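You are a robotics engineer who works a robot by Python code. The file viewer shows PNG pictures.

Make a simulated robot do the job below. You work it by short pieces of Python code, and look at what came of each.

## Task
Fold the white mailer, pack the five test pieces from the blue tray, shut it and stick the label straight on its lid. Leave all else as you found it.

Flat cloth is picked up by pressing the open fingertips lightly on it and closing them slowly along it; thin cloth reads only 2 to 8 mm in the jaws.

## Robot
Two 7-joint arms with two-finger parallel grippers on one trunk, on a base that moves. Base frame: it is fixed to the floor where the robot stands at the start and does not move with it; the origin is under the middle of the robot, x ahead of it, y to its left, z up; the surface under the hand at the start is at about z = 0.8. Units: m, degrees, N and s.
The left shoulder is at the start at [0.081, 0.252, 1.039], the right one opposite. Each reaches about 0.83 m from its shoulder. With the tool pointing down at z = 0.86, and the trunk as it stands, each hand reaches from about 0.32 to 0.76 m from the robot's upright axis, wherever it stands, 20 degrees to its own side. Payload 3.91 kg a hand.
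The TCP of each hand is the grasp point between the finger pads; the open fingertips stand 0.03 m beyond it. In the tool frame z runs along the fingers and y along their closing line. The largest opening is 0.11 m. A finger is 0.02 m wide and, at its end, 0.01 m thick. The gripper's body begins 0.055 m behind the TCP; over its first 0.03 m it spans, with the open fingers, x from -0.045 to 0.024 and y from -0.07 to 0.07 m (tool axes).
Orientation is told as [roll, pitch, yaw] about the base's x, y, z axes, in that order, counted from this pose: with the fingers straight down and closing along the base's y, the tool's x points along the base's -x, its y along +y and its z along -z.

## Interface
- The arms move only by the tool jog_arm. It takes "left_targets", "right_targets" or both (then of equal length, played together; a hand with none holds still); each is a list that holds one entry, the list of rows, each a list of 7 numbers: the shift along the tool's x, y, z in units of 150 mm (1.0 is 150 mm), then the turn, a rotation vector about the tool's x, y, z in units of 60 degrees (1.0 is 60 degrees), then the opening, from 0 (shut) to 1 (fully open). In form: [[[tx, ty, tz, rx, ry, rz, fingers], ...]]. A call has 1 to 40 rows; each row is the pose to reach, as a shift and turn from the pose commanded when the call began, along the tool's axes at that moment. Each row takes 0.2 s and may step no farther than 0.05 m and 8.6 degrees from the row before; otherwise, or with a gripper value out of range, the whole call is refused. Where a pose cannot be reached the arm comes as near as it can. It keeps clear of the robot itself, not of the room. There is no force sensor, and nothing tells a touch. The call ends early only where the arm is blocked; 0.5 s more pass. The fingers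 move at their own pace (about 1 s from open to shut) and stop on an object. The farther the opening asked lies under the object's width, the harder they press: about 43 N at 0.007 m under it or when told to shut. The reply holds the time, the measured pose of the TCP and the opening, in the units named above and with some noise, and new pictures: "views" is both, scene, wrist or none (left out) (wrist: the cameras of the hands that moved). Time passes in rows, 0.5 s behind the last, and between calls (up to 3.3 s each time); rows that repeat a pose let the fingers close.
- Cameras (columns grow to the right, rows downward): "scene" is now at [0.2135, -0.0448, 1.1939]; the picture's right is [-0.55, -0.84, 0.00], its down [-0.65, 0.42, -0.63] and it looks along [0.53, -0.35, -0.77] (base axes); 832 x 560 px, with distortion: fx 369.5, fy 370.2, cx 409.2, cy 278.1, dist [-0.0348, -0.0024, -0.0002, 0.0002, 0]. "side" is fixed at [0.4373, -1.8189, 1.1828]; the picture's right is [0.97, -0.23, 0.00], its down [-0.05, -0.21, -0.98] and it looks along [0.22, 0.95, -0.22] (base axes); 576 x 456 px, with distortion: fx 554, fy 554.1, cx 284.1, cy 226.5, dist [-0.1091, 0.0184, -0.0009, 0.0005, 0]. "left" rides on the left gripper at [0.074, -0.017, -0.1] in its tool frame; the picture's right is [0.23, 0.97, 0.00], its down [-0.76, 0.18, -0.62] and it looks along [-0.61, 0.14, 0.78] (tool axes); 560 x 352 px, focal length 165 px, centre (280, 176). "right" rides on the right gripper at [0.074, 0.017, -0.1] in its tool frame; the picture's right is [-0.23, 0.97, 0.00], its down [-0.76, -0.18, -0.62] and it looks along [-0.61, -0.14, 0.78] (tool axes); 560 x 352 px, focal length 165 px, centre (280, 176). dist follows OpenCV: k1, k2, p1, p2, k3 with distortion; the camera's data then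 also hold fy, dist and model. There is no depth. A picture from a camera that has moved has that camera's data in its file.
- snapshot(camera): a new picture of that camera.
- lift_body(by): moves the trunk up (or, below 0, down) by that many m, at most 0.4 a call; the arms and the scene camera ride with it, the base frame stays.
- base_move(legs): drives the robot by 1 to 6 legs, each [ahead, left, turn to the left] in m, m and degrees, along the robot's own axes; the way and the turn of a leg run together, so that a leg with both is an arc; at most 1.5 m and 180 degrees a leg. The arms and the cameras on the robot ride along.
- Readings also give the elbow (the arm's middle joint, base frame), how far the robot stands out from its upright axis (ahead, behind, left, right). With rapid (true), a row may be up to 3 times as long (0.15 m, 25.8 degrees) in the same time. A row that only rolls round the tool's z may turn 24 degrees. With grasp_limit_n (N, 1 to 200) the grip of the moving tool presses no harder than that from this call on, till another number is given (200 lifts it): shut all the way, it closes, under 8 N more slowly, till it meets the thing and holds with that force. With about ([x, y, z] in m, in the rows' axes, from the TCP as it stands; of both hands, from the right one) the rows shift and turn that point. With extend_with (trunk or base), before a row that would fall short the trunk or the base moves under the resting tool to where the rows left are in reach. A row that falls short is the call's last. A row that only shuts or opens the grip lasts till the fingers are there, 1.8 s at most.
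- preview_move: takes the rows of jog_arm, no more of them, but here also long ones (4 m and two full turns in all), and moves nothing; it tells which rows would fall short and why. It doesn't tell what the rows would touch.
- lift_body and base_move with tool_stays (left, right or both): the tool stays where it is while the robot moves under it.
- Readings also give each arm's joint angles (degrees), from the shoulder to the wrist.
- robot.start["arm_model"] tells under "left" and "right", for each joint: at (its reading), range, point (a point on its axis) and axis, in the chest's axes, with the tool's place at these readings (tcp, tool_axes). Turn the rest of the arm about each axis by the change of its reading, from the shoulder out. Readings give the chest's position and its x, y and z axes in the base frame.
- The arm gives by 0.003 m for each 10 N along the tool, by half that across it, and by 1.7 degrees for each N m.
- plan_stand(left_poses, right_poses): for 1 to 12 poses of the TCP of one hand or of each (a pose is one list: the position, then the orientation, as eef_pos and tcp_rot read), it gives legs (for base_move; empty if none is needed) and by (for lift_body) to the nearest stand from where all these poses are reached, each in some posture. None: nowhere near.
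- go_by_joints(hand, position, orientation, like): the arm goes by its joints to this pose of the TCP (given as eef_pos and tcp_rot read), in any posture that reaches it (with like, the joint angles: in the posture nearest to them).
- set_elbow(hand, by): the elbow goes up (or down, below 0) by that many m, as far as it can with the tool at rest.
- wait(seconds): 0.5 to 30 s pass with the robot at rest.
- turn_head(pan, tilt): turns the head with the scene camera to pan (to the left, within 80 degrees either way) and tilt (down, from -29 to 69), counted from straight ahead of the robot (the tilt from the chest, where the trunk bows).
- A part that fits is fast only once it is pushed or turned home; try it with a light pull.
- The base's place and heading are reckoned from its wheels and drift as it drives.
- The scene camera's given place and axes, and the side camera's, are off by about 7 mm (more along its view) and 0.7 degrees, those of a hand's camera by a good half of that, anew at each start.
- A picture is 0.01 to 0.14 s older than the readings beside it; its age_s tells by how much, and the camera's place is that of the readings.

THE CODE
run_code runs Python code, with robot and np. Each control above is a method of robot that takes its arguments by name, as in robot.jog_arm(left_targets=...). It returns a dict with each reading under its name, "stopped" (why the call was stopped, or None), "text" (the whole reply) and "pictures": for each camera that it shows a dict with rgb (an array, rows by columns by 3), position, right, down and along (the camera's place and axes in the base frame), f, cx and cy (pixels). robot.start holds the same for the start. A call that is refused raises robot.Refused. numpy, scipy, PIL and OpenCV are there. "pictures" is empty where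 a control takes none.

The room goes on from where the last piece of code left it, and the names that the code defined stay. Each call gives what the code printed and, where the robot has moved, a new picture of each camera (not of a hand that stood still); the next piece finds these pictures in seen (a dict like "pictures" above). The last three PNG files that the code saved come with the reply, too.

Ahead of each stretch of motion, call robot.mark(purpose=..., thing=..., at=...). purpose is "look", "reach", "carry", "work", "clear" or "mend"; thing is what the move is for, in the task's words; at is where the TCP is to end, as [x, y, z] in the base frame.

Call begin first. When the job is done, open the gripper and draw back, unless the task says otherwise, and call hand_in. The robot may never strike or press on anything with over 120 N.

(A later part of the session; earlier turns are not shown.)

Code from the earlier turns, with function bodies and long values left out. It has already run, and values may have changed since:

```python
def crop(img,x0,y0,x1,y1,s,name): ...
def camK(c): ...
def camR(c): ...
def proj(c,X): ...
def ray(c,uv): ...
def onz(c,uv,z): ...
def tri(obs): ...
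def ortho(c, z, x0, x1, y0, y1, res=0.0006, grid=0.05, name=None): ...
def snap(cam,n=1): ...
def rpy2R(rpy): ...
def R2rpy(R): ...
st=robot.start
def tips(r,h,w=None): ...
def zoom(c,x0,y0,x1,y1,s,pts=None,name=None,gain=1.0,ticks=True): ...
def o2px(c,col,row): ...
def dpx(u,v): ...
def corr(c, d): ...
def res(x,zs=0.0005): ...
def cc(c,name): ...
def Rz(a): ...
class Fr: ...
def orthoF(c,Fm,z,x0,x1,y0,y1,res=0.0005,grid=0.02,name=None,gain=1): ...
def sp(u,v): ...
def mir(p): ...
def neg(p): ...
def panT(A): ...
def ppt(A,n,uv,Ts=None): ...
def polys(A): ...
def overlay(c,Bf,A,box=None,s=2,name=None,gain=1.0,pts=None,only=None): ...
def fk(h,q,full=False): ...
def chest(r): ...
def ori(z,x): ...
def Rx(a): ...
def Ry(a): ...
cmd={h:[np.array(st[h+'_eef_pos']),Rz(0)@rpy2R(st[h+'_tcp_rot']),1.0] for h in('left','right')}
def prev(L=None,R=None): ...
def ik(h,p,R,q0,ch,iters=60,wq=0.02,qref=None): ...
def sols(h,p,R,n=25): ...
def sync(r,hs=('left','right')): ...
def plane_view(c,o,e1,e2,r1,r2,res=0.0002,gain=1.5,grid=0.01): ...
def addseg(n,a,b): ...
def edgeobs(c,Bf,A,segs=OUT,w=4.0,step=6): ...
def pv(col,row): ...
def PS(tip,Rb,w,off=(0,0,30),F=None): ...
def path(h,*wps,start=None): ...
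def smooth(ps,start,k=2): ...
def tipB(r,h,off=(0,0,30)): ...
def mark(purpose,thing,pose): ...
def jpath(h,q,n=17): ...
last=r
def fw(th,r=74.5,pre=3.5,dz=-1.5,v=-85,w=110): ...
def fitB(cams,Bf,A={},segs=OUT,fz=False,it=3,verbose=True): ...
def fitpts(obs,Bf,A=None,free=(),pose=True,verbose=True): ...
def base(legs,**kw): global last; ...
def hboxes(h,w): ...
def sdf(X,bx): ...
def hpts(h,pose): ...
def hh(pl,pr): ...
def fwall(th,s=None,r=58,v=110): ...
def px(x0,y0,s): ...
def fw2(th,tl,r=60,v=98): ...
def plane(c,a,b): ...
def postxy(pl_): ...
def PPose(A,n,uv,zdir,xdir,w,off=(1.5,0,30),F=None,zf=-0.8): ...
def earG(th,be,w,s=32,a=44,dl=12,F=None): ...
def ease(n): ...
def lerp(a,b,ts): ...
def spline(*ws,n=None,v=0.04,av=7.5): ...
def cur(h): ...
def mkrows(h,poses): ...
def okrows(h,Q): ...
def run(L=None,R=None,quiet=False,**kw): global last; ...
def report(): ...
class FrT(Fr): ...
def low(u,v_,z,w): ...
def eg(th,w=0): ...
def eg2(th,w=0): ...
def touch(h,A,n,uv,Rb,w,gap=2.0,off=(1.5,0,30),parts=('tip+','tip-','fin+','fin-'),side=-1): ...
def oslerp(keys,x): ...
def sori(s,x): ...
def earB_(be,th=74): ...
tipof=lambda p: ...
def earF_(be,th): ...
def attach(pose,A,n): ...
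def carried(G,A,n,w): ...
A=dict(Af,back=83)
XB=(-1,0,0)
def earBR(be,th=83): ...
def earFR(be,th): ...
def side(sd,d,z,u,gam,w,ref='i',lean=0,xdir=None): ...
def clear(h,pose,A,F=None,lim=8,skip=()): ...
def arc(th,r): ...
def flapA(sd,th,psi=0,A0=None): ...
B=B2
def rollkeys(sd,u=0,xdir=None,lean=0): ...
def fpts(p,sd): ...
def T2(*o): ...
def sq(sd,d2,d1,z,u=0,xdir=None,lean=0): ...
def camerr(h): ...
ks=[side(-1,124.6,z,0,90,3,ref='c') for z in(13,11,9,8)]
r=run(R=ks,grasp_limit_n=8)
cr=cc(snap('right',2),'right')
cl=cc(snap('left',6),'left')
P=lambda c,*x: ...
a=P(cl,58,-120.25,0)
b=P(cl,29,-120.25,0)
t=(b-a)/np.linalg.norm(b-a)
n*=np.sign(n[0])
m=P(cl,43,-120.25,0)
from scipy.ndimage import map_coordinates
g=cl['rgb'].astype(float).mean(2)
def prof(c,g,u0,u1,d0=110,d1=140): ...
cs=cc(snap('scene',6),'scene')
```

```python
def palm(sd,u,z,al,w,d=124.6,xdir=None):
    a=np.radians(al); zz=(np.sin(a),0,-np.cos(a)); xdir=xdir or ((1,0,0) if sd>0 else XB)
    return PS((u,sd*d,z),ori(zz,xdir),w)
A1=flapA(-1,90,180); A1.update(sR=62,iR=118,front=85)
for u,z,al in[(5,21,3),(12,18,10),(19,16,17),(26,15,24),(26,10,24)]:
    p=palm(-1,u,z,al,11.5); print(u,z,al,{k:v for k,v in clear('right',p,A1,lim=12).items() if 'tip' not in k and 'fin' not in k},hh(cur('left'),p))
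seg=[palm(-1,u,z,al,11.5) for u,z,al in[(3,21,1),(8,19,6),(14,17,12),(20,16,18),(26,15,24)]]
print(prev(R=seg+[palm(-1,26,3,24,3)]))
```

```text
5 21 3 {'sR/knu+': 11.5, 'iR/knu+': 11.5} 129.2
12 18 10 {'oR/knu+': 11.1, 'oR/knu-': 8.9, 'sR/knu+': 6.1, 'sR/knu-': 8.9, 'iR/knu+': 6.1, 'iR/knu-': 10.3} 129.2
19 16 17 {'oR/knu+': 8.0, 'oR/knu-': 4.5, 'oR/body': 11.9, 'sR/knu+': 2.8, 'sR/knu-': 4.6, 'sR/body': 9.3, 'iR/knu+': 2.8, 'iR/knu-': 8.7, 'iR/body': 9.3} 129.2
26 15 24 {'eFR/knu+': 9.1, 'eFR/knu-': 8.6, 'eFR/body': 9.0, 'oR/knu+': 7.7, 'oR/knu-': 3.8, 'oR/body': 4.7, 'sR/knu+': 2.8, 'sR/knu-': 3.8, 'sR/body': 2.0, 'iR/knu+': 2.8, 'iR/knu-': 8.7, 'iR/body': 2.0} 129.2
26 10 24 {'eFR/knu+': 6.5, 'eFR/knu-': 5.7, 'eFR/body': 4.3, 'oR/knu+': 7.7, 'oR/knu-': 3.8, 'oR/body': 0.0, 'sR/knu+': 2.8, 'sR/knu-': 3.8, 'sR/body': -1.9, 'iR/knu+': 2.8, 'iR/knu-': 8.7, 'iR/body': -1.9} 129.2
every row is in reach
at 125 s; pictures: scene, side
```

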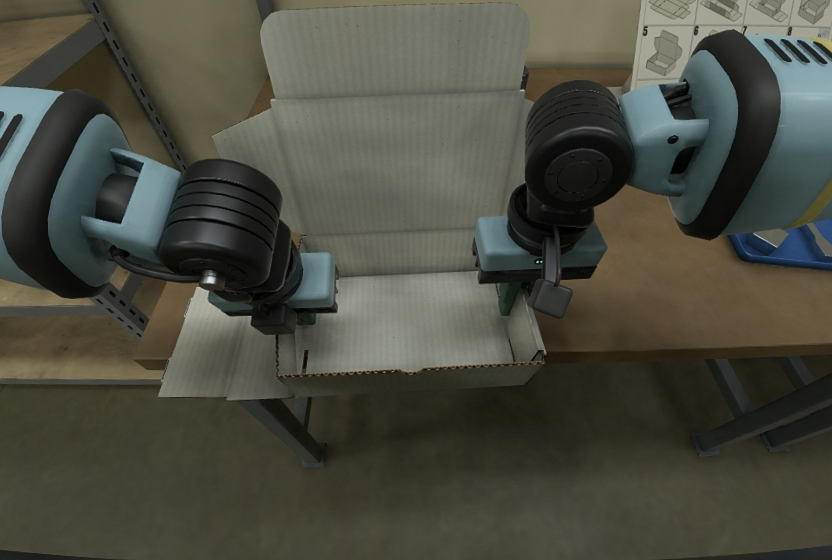

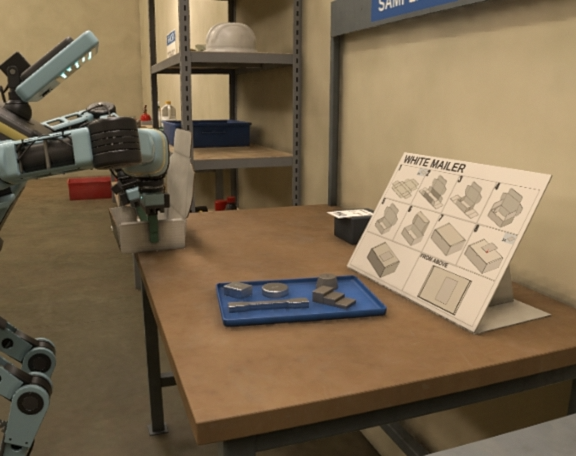

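```python
seg=[palm(-1,2,22,0,12),palm(-1,4,20,2,12)]
seg2=[palm(-1,u,z,al,12) for u,z,al in[(11,19,7),(18,18,13),(25,17,19),(32,16,24)]]
mark('work','right inner wall of the white mailer',seg2[-1])
r=run(R=seg)
e=(np.array(r['right_eef_pos'])-cmd['right'][0])*1000
if np.linalg.norm(e)<3.5: r=run(R=seg2)
cl=cc(snap('left',4),'left'); zoom(cl,420,100,560,300,7,name='c.png')
cr=cc(snap('right',2),'right'); zoom(cr,140,0,460,230,4,name='b.png')
for u0,u1 in[(40,52),(62,72),(-52,-35)]:
    ds,o=prof(cl,cl['rgb'].astype(float).mean(2),u0,u1,116,132); print((u0,u1),' '.join('%g:%d'%(d,x) for d,x in zip(ds,o)))
```

```text
t 125.9 left tip [ 18.1 126.8   3.6] err [-0.5  0.4  8.1] [-0.2 -0.1  0.5] w 0.0023 q [ 142.   34. -116.  125. -101.   69.   94.]
t 125.9 right tip [   4.  -123.3   21.8] err [0.  1.4 1.8] [-0.2  0.1 -0.1] w 0.0121 q [ 136.   33. -105.  114.   94.  -78.   77.]
t 127.3 left tip [ 18.4 127.    3.6] err [-0.2  0.5  8.1] [-0.2 -0.1  1.1] w 0.0023 q [ 141.   34. -116.  124. -102.   69.   94.]
t 127.3 right tip [  30.9 -122.3   16.1] err [-1.1  2.1  0.1] [ 0.4 -0.   0.1] w 0.0123 q [ 136.   34. -110.  126.   66.  -74.   93.]
(40, 52) 116:103 116.5:101 117:99 117.5:97 118:95 118.5:95 119:95 119.5:96 120:98 120.5:96 121:81 121.5:52 122:21 122.5:7 123:20 123.5:53 124:83 124.5:97 125:96 125.5:91 126:88 126.5:89 127:91 127.5:92 128:93 128.5:95 129:96 129.5:98 130:100 130.5:101 131:102 131.5:103
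(62, 72) 116:91 116.5:90 117:90 117.5:89 118:90 118.5:91 119:90 119.5:84 120:74 120.5:65 121:57 121.5:51 122:49 122.5:53 123:60 123.5:65 124:67 124.5:70 125:75 125.5:82 126:85 126.5:86 127:85 127.5:85 128:87 128.5:88 129:89 129.5:90 130:91 130.5:92 131:94 131.5:95
(-52, -35) 116:74 116.5:73 117:72 117.5:72 118:71 118.5:71 119:71 119.5:70 120:69 120.5:67 121:66 121.5:65 122:67 122.5:70 123:70 123.5:62 124:46 124.5:27 125:18 125.5:23 126:42 126.5:62 127:76 127.5:80 128:77 128.5:73 129:71 129.5:71 130:72 130.5:73 131:74 131.5:75
at 127 s; pictures: scene, right, side, c.png, b.png
```

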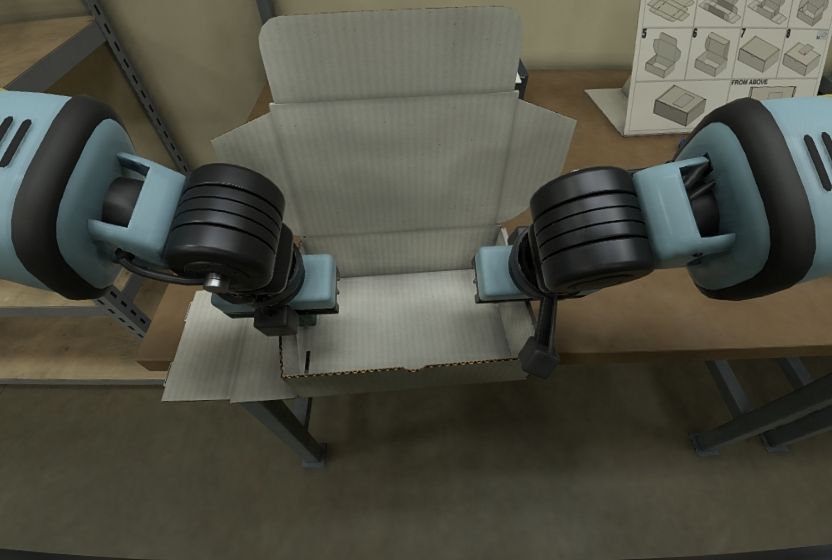

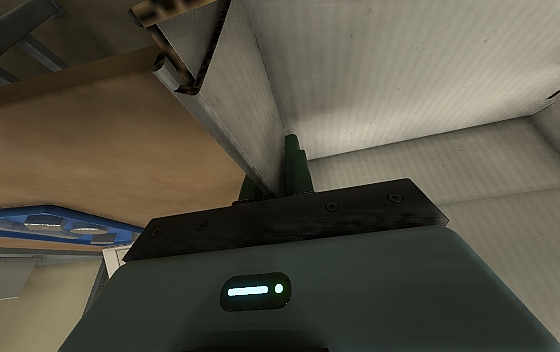

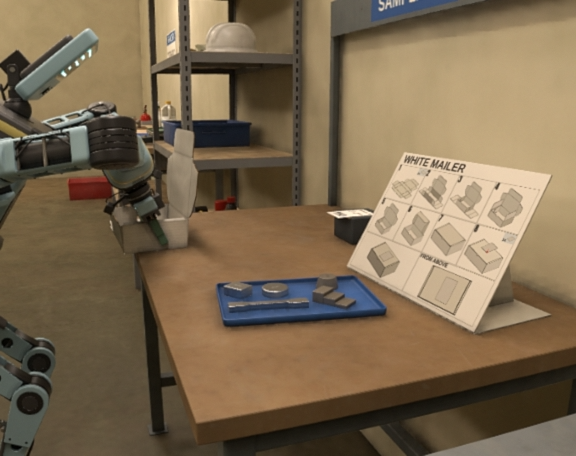

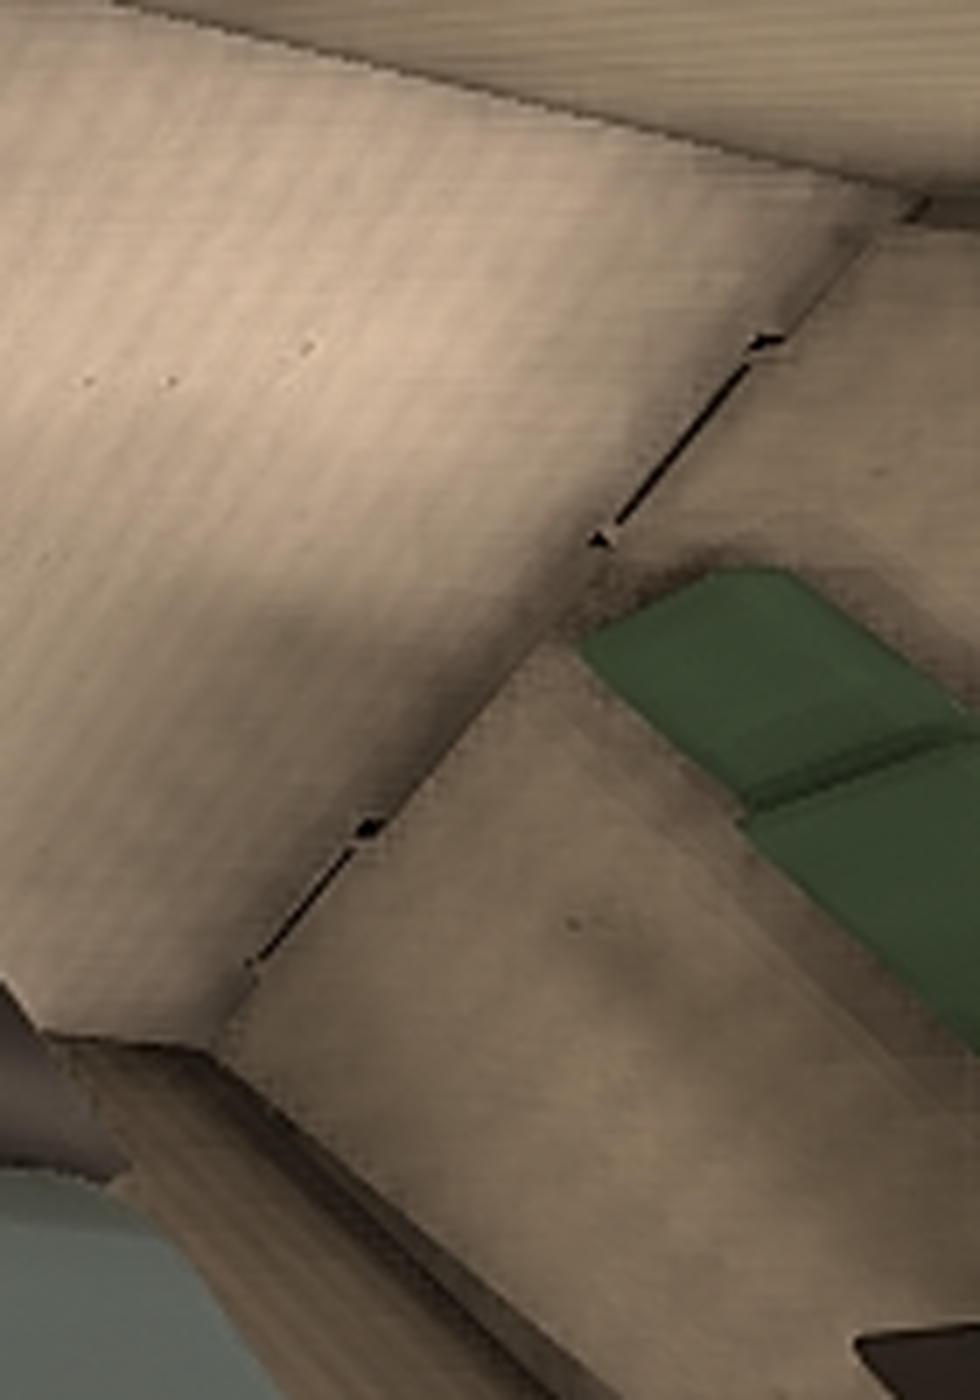

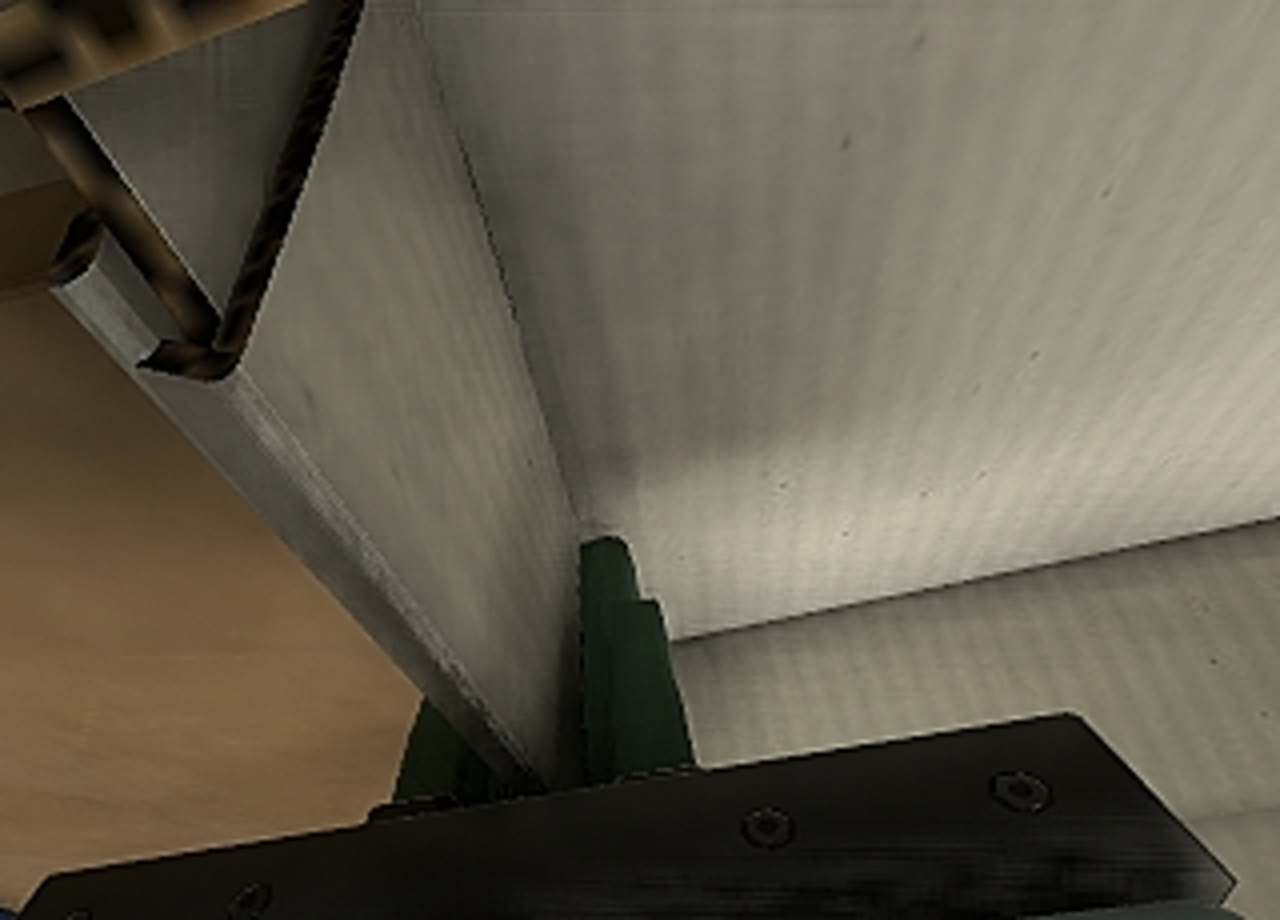

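```python
cs=cc(snap('scene',4),'scene'); cr=cc(snap('right',3),'right')
zoom(cs,150,220,560,420,4,name='a.png')
zoom(cl,0,0,560,352,3,name='b.png')
zoom(cr,0,0,560,352,3,name='c.png')
```

```text
at 127 s; pictures: a.png, b.png, c.png
```

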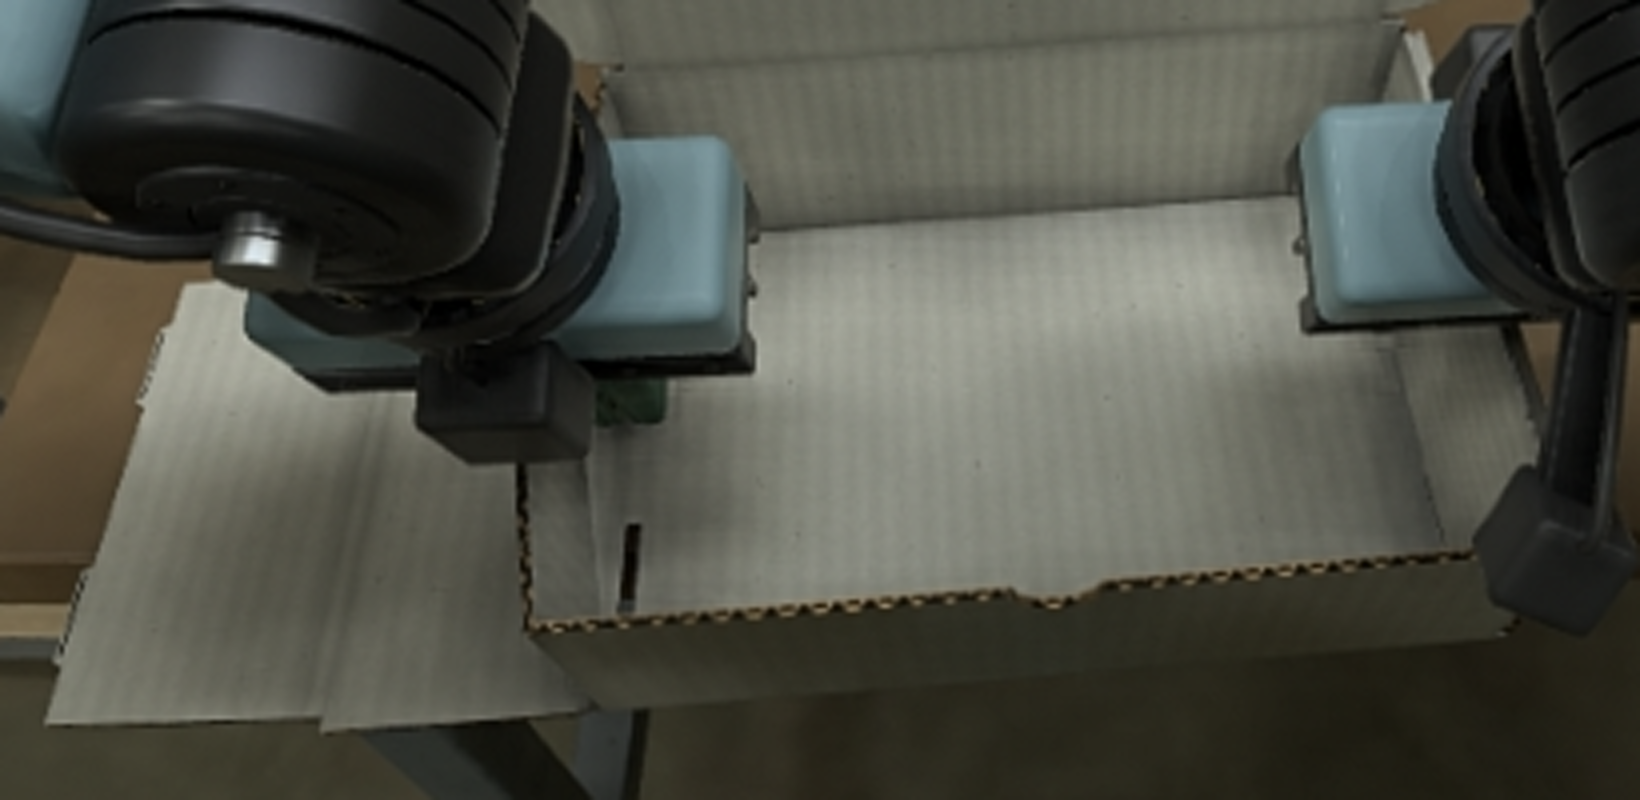

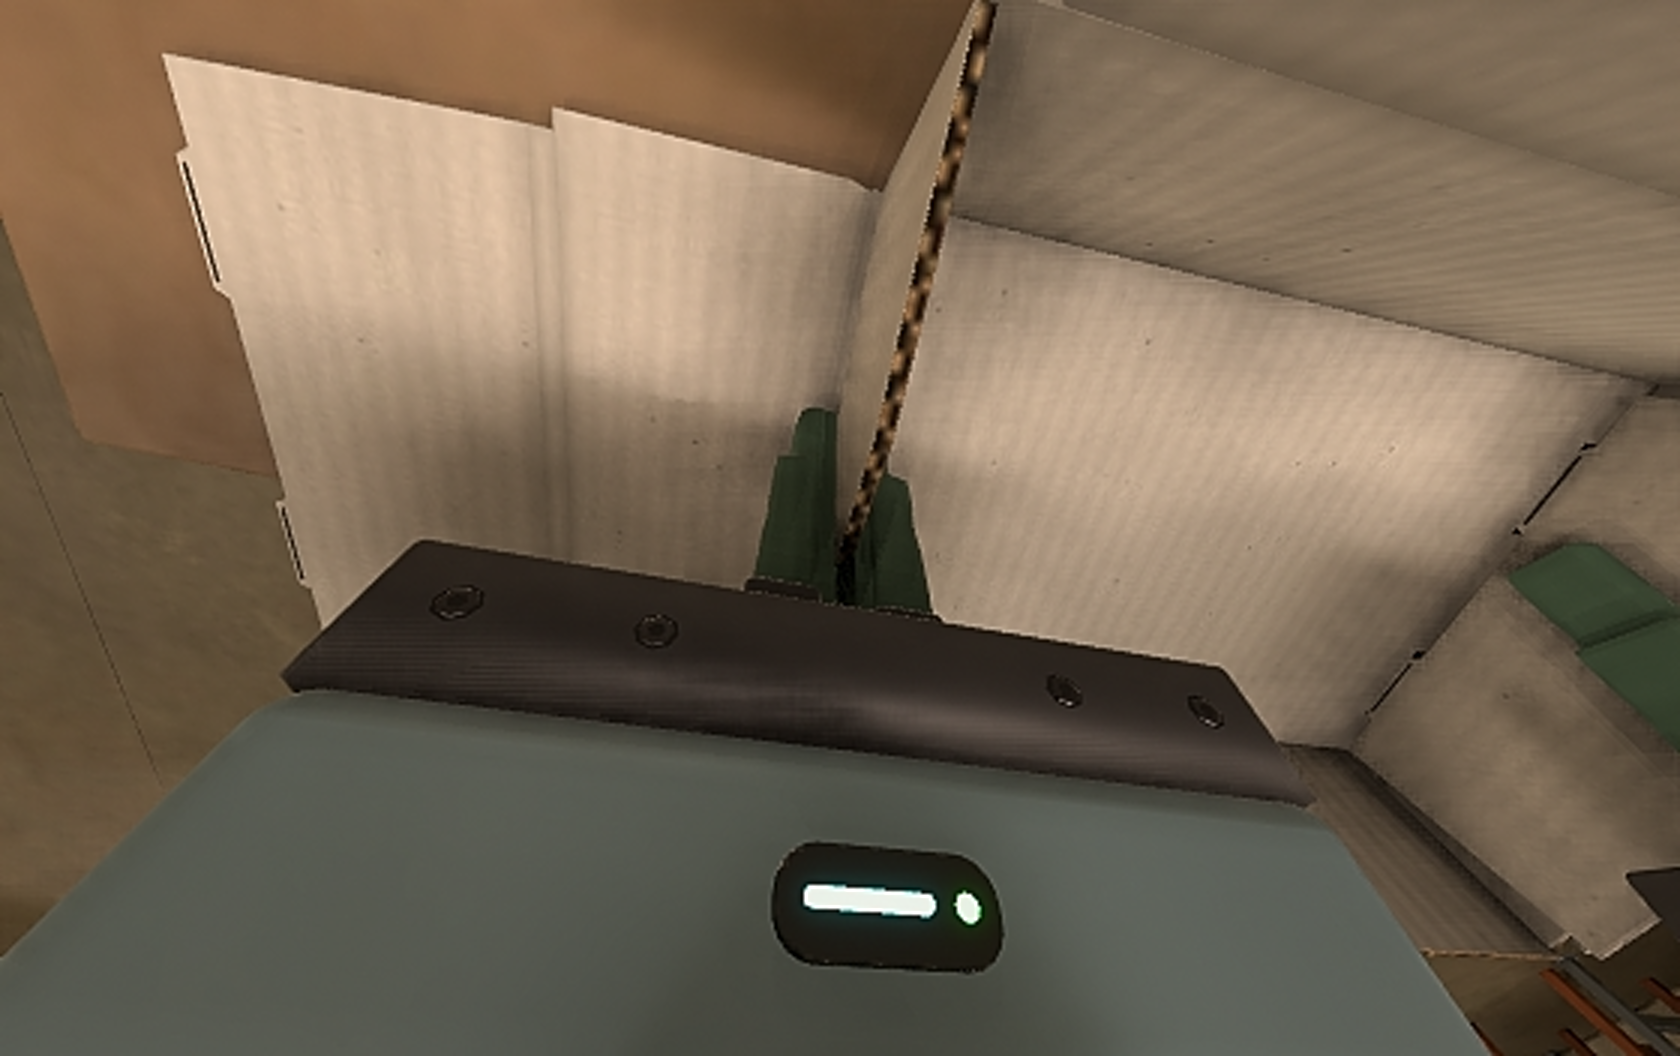

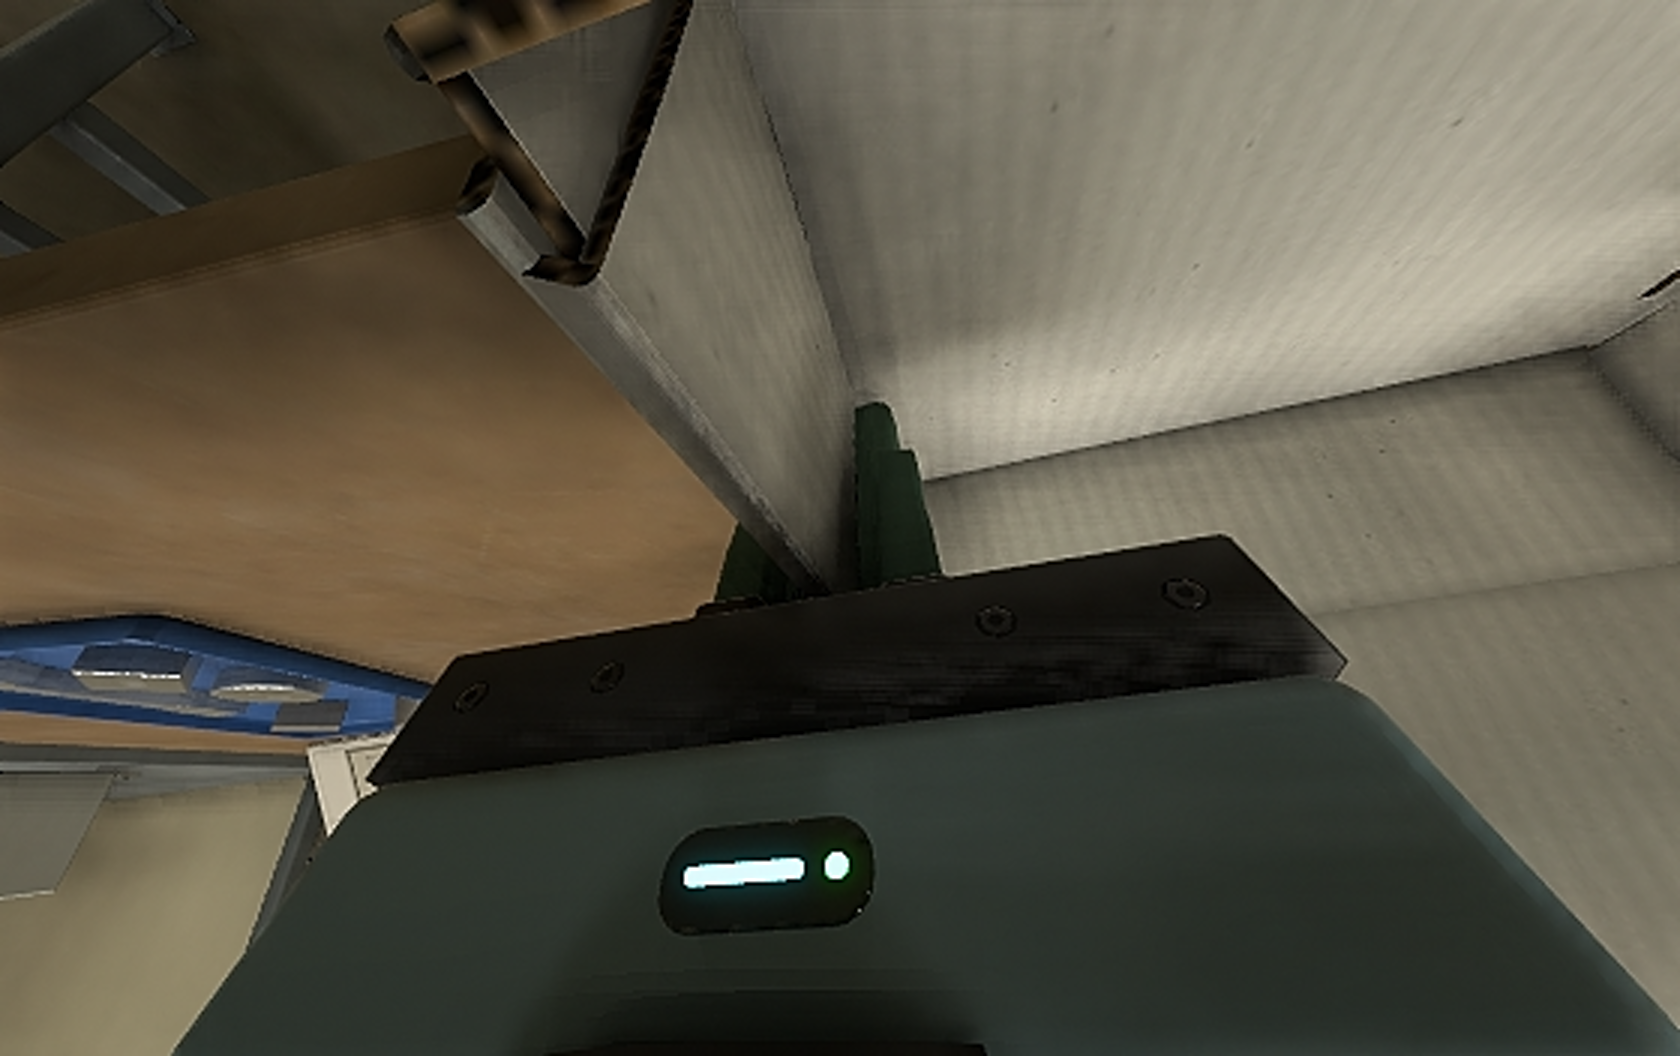

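```python
p4=px(150,220,4); p3=px(0,0,3)
obs=[(cs,'iL',(-75.7,283),p4(48,722)),(cs,'iL',(75.7,283),p4(184,285)),(cs,'oL',(-84,203),p4(322,732)),(cs,'base',(-28,122),p4(635,525)),(cs,'base',(-59,122),p4(626,612)),
(cl,'iL',(75.7,283),p3(163,54)),(cl,'oL',(84,203),p3(554,108)),(cl,'base',(59,-121.5),p3(1588,446)),(cl,'base',(28,-121),p3(1517,532)),(cl,'base',(-28,-121.5),p3(1418,655)),(cl,'base',(-59,-121),p3(1368,714)),
(cs,'front',(-156,125),p4(530,630)),(cs,'back',(156.5,125),p4(603,68)),(cs,'back',(156.5,-125),p4(1403,20))]
B2,A2=fitpts(obs,B,A,free=('front','back'))
Bo=B; B=B2
print(tipB(last,'right'),tipB(last,'left'))
```

```text
res [-0.1  0.3  0.5 -0.6  1.1  0.1  0.2  0.3  0.3  3.2 -0.2  0.3  0.5 -1.6 -1.3  0.  -0.5 -0.9 -0.9 -0.4 -0.2 -0.9  0.   0.  -0.4  0.4  1.  -1. ] shift [ 4.9 -0.9  0. ] turn 1.69 {'front': np.float64(82.8), 'back': np.float64(84.6)}
[  22.4418 -122.06     16.0605] [ 17.2572 127.458    3.6351]
at 127 s; pictures: none, as the robot has not moved
```

```python
seg=[palm(-1,24,z,24,12,d=d) for z,d in[(13,124.5),(10,125),(7,125.5),(5,126),(4,126.5),(4,127)]]
mark('work','right inner wall of the white mailer',seg[-1])
r=run(R=seg,grasp_limit_n=200)
cl=cc(snap('left',4),'left'); zoom(cl,420,100,560,300,7,name='c.png')
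cr=cc(snap('right',2),'right'); zoom(cr,100,0,420,230,4,name='b.png')
for u0,u1 in[(40,52),(62,72),(-52,-35)]:
    ds,o=prof(cl,cl['rgb'].astype(float).mean(2),u0,u1,116,132); print((u0,u1),' '.join('%g:%d'%(d,x) for d,x in zip(ds,o)))
```

```text
t 128.5 left tip [ 17.3 127.4   3.5] err [-0.2  0.5  8. ] [-0.2 -0.2  1. ] w 0.0023 q [ 141.   34. -116.  124. -102.   69.   94.]
t 128.5 right tip [  24.1 -124.6    9.3] err [-0.1  2.3  5.3] [ 0.3 -0.3  0.1] w 0.0123 q [ 135.   35. -110.  125.   65.  -73.   92.]
(40, 52) 116:114 116.5:112 117:110 117.5:108 118:107 118.5:109 119:117 119.5:121 120:104 120.5:65 121:32 121.5:34 122:65 122.5:88 123:74 123.5:35 124:8 124.5:15 125:45 125.5:77 126:92 126.5:92 127:87 127.5:84 128:85 128.5:86 129:88 129.5:89 130:91 130.5:94 131:96 131.5:98
(62, 72) 116:102 116.5:99 117:99 117.5:99 118:98 118.5:97 119:96 119.5:94 120:93 120.5:91 121:90 121.5:88 122:85 122.5:84 123:82 123.5:80 124:79 124.5:78 125:76 125.5:74 126:69 126.5:65 127:66 127.5:72 128:78 128.5:81 129:81 129.5:80 130:82 130.5:85 131:87 131.5:88
(-52, -35) 116:80 116.5:80 117:79 117.5:78 118:79 118.5:82 119:85 119.5:80 120:62 120.5:41 121:29 121.5:36 122:54 122.5:64 123:55 123.5:32 124:15 124.5:18 125:39 125.5:64 126:80 126.5:83 127:79 127.5:74 128:73 128.5:73 129:75 129.5:77 130:79 130.5:80 131:82 131.5:83
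at 129 s; pictures: scene, right, side, c.png, b.png
```

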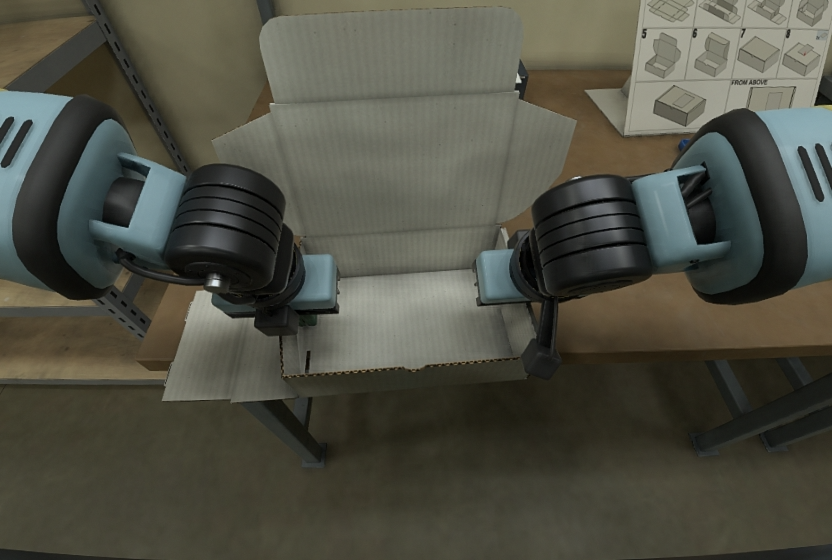

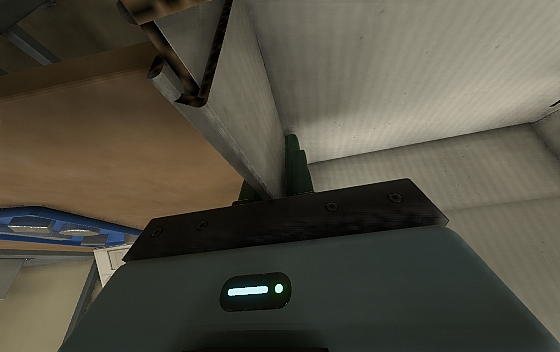

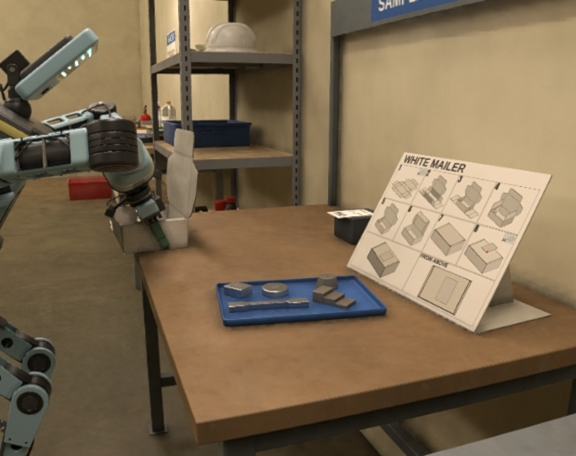

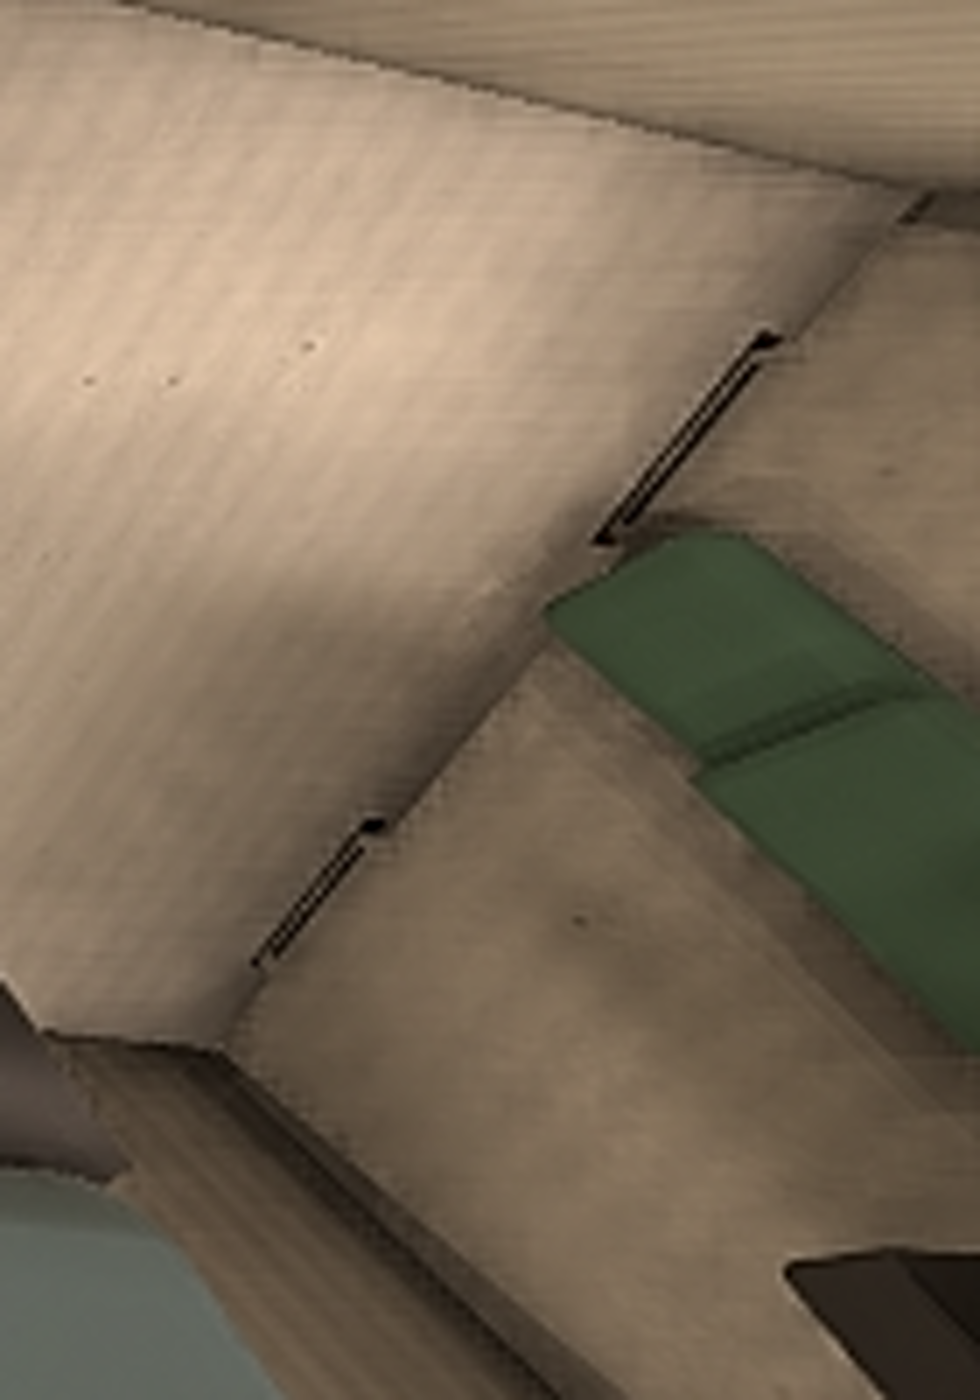

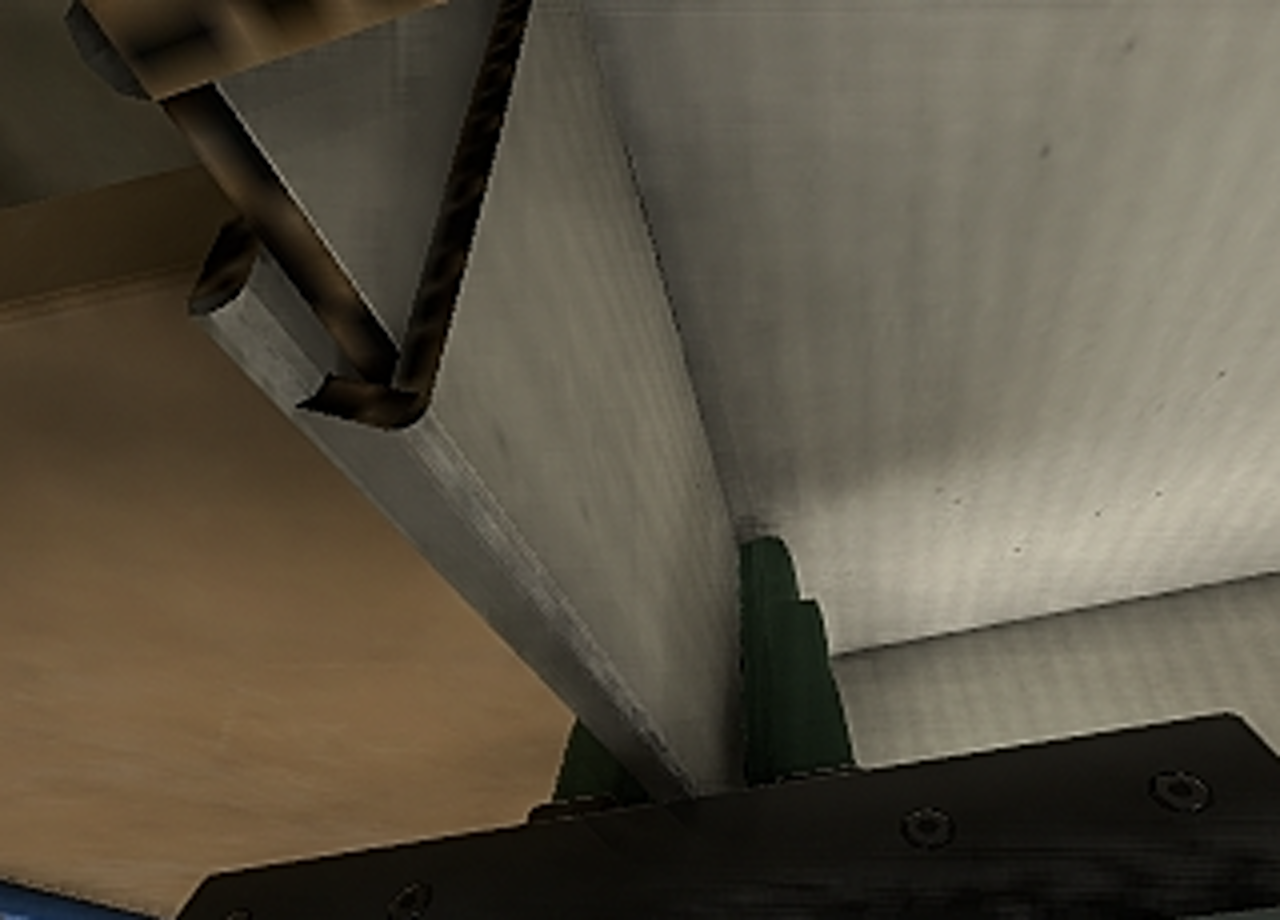

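```python
def onplane(c,uv,ax,val,F=None):
    F=F or B; o=F.l(c['position'])*1000; d=F.R.T@ray(c,np.array(uv,float))[0]; return (o+d*(val-o[ax])/d[ax])
p4=px(100,0,4)
print('cam',(B.l(cr['position'])*1000).round(1))
for q in[(303,405),(330,377),(395,392),(385,428),(415,422),(435,392),(530,0),(497,0)]: print(q,onplane(cr,p4(*q),0,-79).round(1))
for q in[(190,300),(212,315),(248,278),(258,240),(232,222)]: print(q,onplane(cr,p4(*q),0,-84).round(1))
overlay(cr,B,dict(A1,front=83,back=84.5),s=3,name='a.png')
c2=cc(snap('side',6),'side'); zoom(c2,95,160,205,270,12,name='b.png',gain=1.4)
```

```text
cam [ -92.9 -106.9  102.8]
(303, 405) [ -79.  -124.    79.5]
(330, 377) [ -79.  -123.1   78.2]
(395, 392) [ -79.  -120.    80.2]
(385, 428) [ -79.  -120.1   82.1]
(415, 422) [ -79.  -118.9   82.2]
(435, 392) [ -79.  -118.3   80.8]
(530, 0) [ -79.  -116.1   46.4]
(497, 0) [ -79.  -118.3   44.5]
(190, 300) [ -84.  -123.2   81.3]
(212, 315) [ -84.  -122.    82.5]
(248, 278) [ -84.  -121.2   81. ]
(258, 240) [ -84.  -121.5   78.8]
(232, 222) [ -84.  -122.9   77.1]
at 129 s; pictures: a.png, b.png
```

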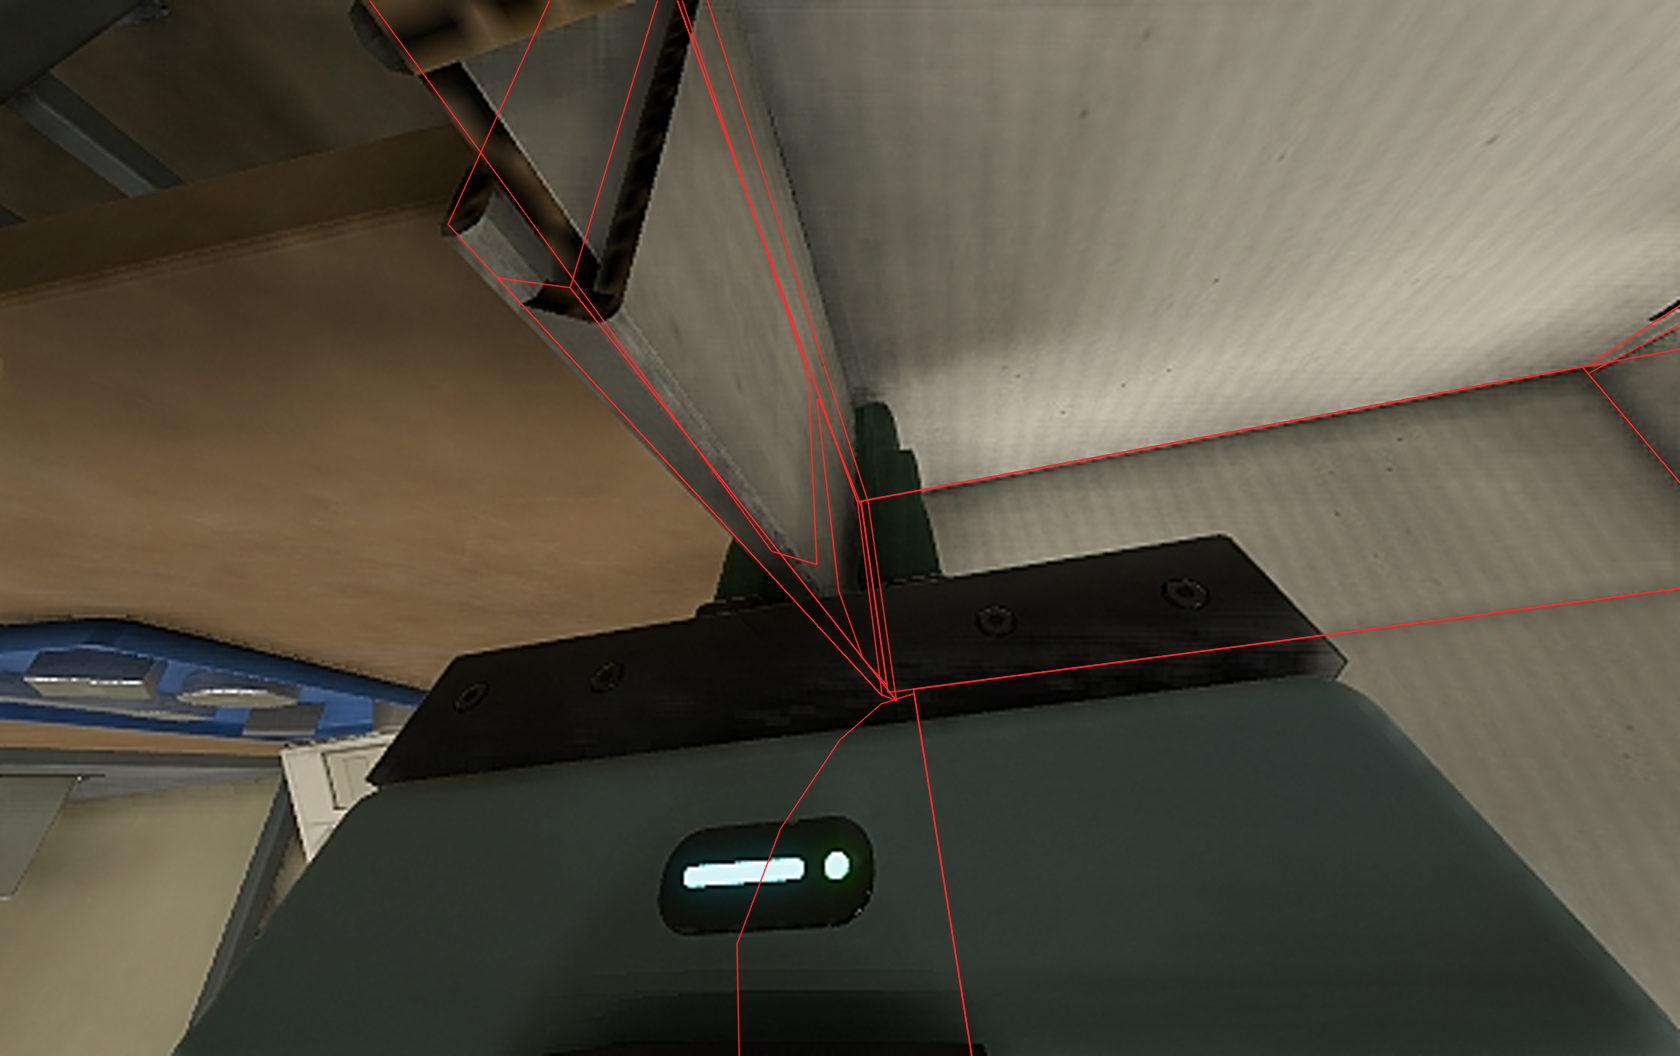

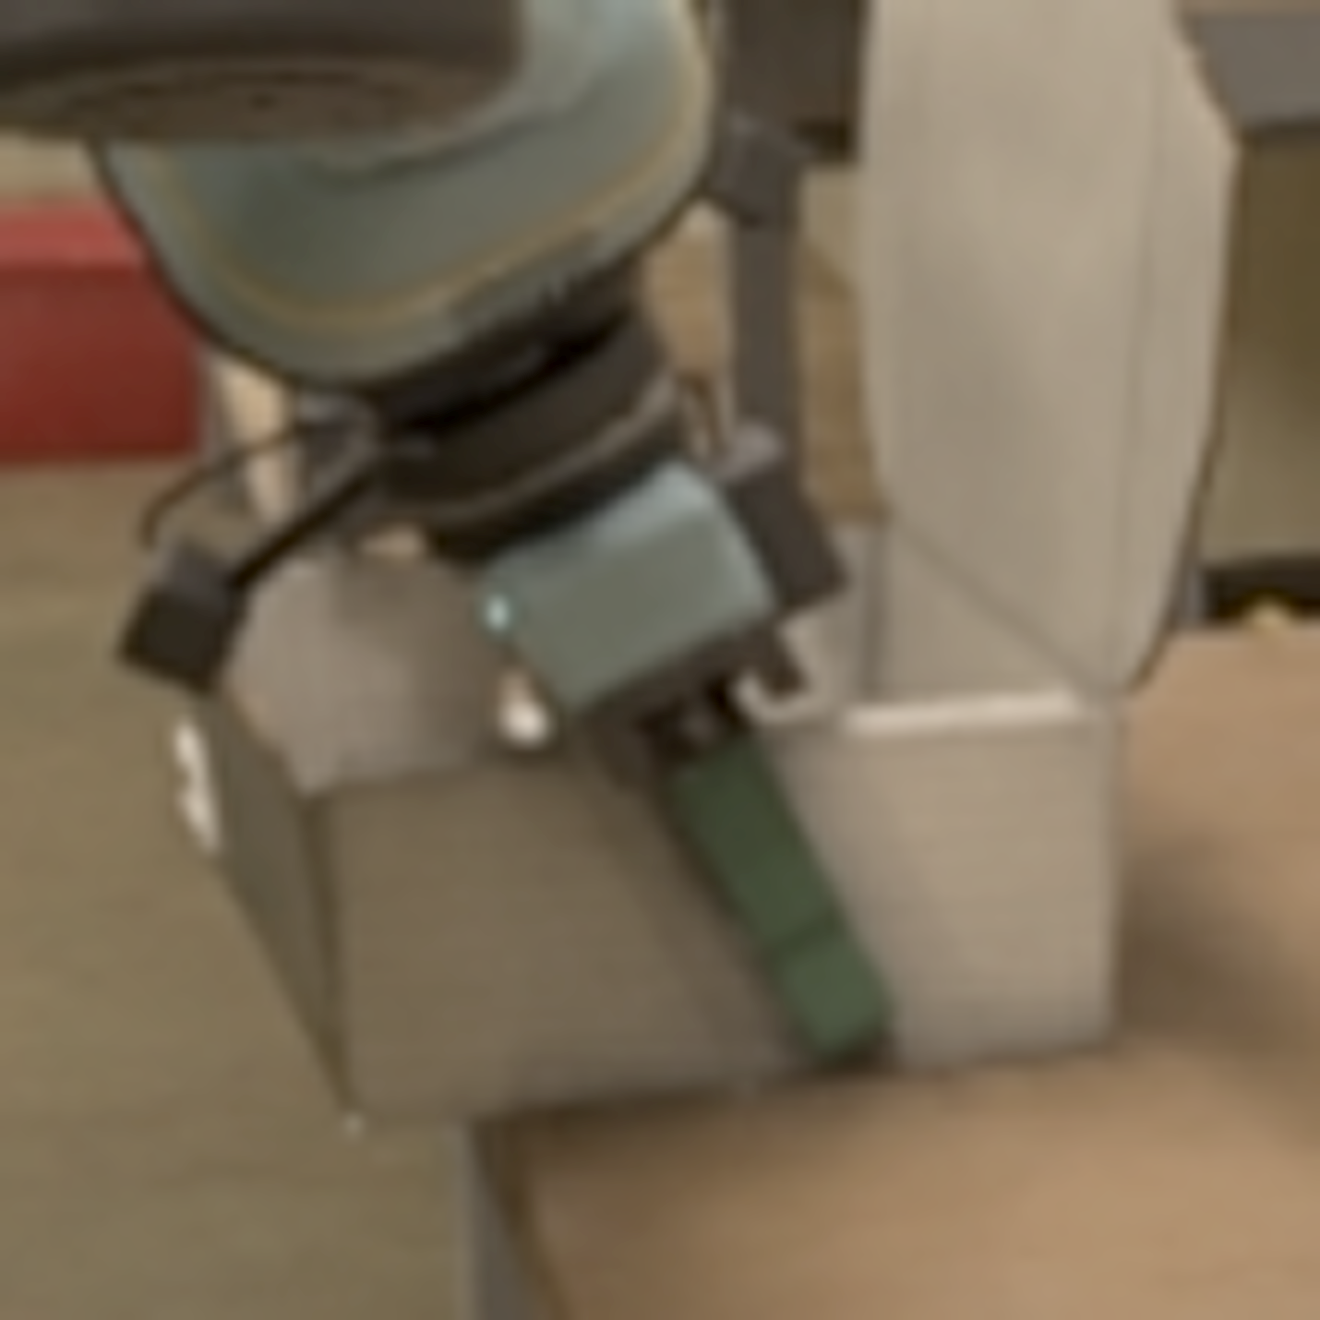

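```python
seg=[palm(-1,24,z,24,12,d=d) for z,d in[(3,128),(1,128.7),(-1,129),(-3,129)]]
mark('work','right inner wall of the white mailer',seg[-1])
r=run(R=seg)
cl=cc(snap('left',4),'left'); zoom(cl,420,100,560,300,7,name='c.png')
cr=cc(snap('right',2),'right'); zoom(cr,100,0,420,230,4,name='b.png')
for u0,u1 in[(45,55),(62,72),(-52,-35)]:
    ds,o=prof(cl,cl['rgb'].astype(float).mean(2),u0,u1,116,132); print((u0,u1),' '.join('%g:%d'%(d,x) for d,x in zip(ds,o)))
```

```text
t 129.5 left tip [ 17.3 127.3   3.5] err [-0.2  0.4  8. ] [-0.2 -0.2  1. ] w 0.0023 q [ 141.   34. -116.  124. -102.   69.   94.]
t 129.5 right tip [  23.9 -124.7    7.7] err [ 0.2  4.3 10.8] [ 0.1  0.5 -0.3] w 0.0122 q [ 134.   35. -110.  125.   66.  -73.   91.]
(45, 55) 116:114 116.5:112 117:111 117.5:109 118:108 118.5:110 119:119 119.5:127 120:115 120.5:76 121:30 121.5:11 122:33 122.5:72 123:87 123.5:65 124:27 124.5:6 125:17 125.5:49 126:79 126.5:91 127:90 127.5:85 128:84 128.5:85 129:86 129.5:88 130:89 130.5:91 131:93 131.5:94
(62, 72) 116:104 116.5:102 117:100 117.5:99 118:99 118.5:98 119:97 119.5:95 120:94 120.5:93 121:91 121.5:90 122:88 122.5:87 123:85 123.5:83 124:80 124.5:78 125:77 125.5:76 126:73 126.5:68 127:64 127.5:64 128:70 128.5:77 129:81 129.5:80 130:79 130.5:81 131:83 131.5:85
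(-52, -35) 116:81 116.5:80 117:80 117.5:78 118:79 118.5:84 119:88 119.5:86 120:70 120.5:44 121:23 121.5:21 122:41 122.5:66 123:75 123.5:59 124:33 124.5:17 125:22 125.5:45 126:70 126.5:83 127:84 127.5:79 128:74 128.5:73 129:75 129.5:77 130:79 130.5:80 131:81 131.5:82
at 130 s; pictures: scene, side, c.png, b.png
```

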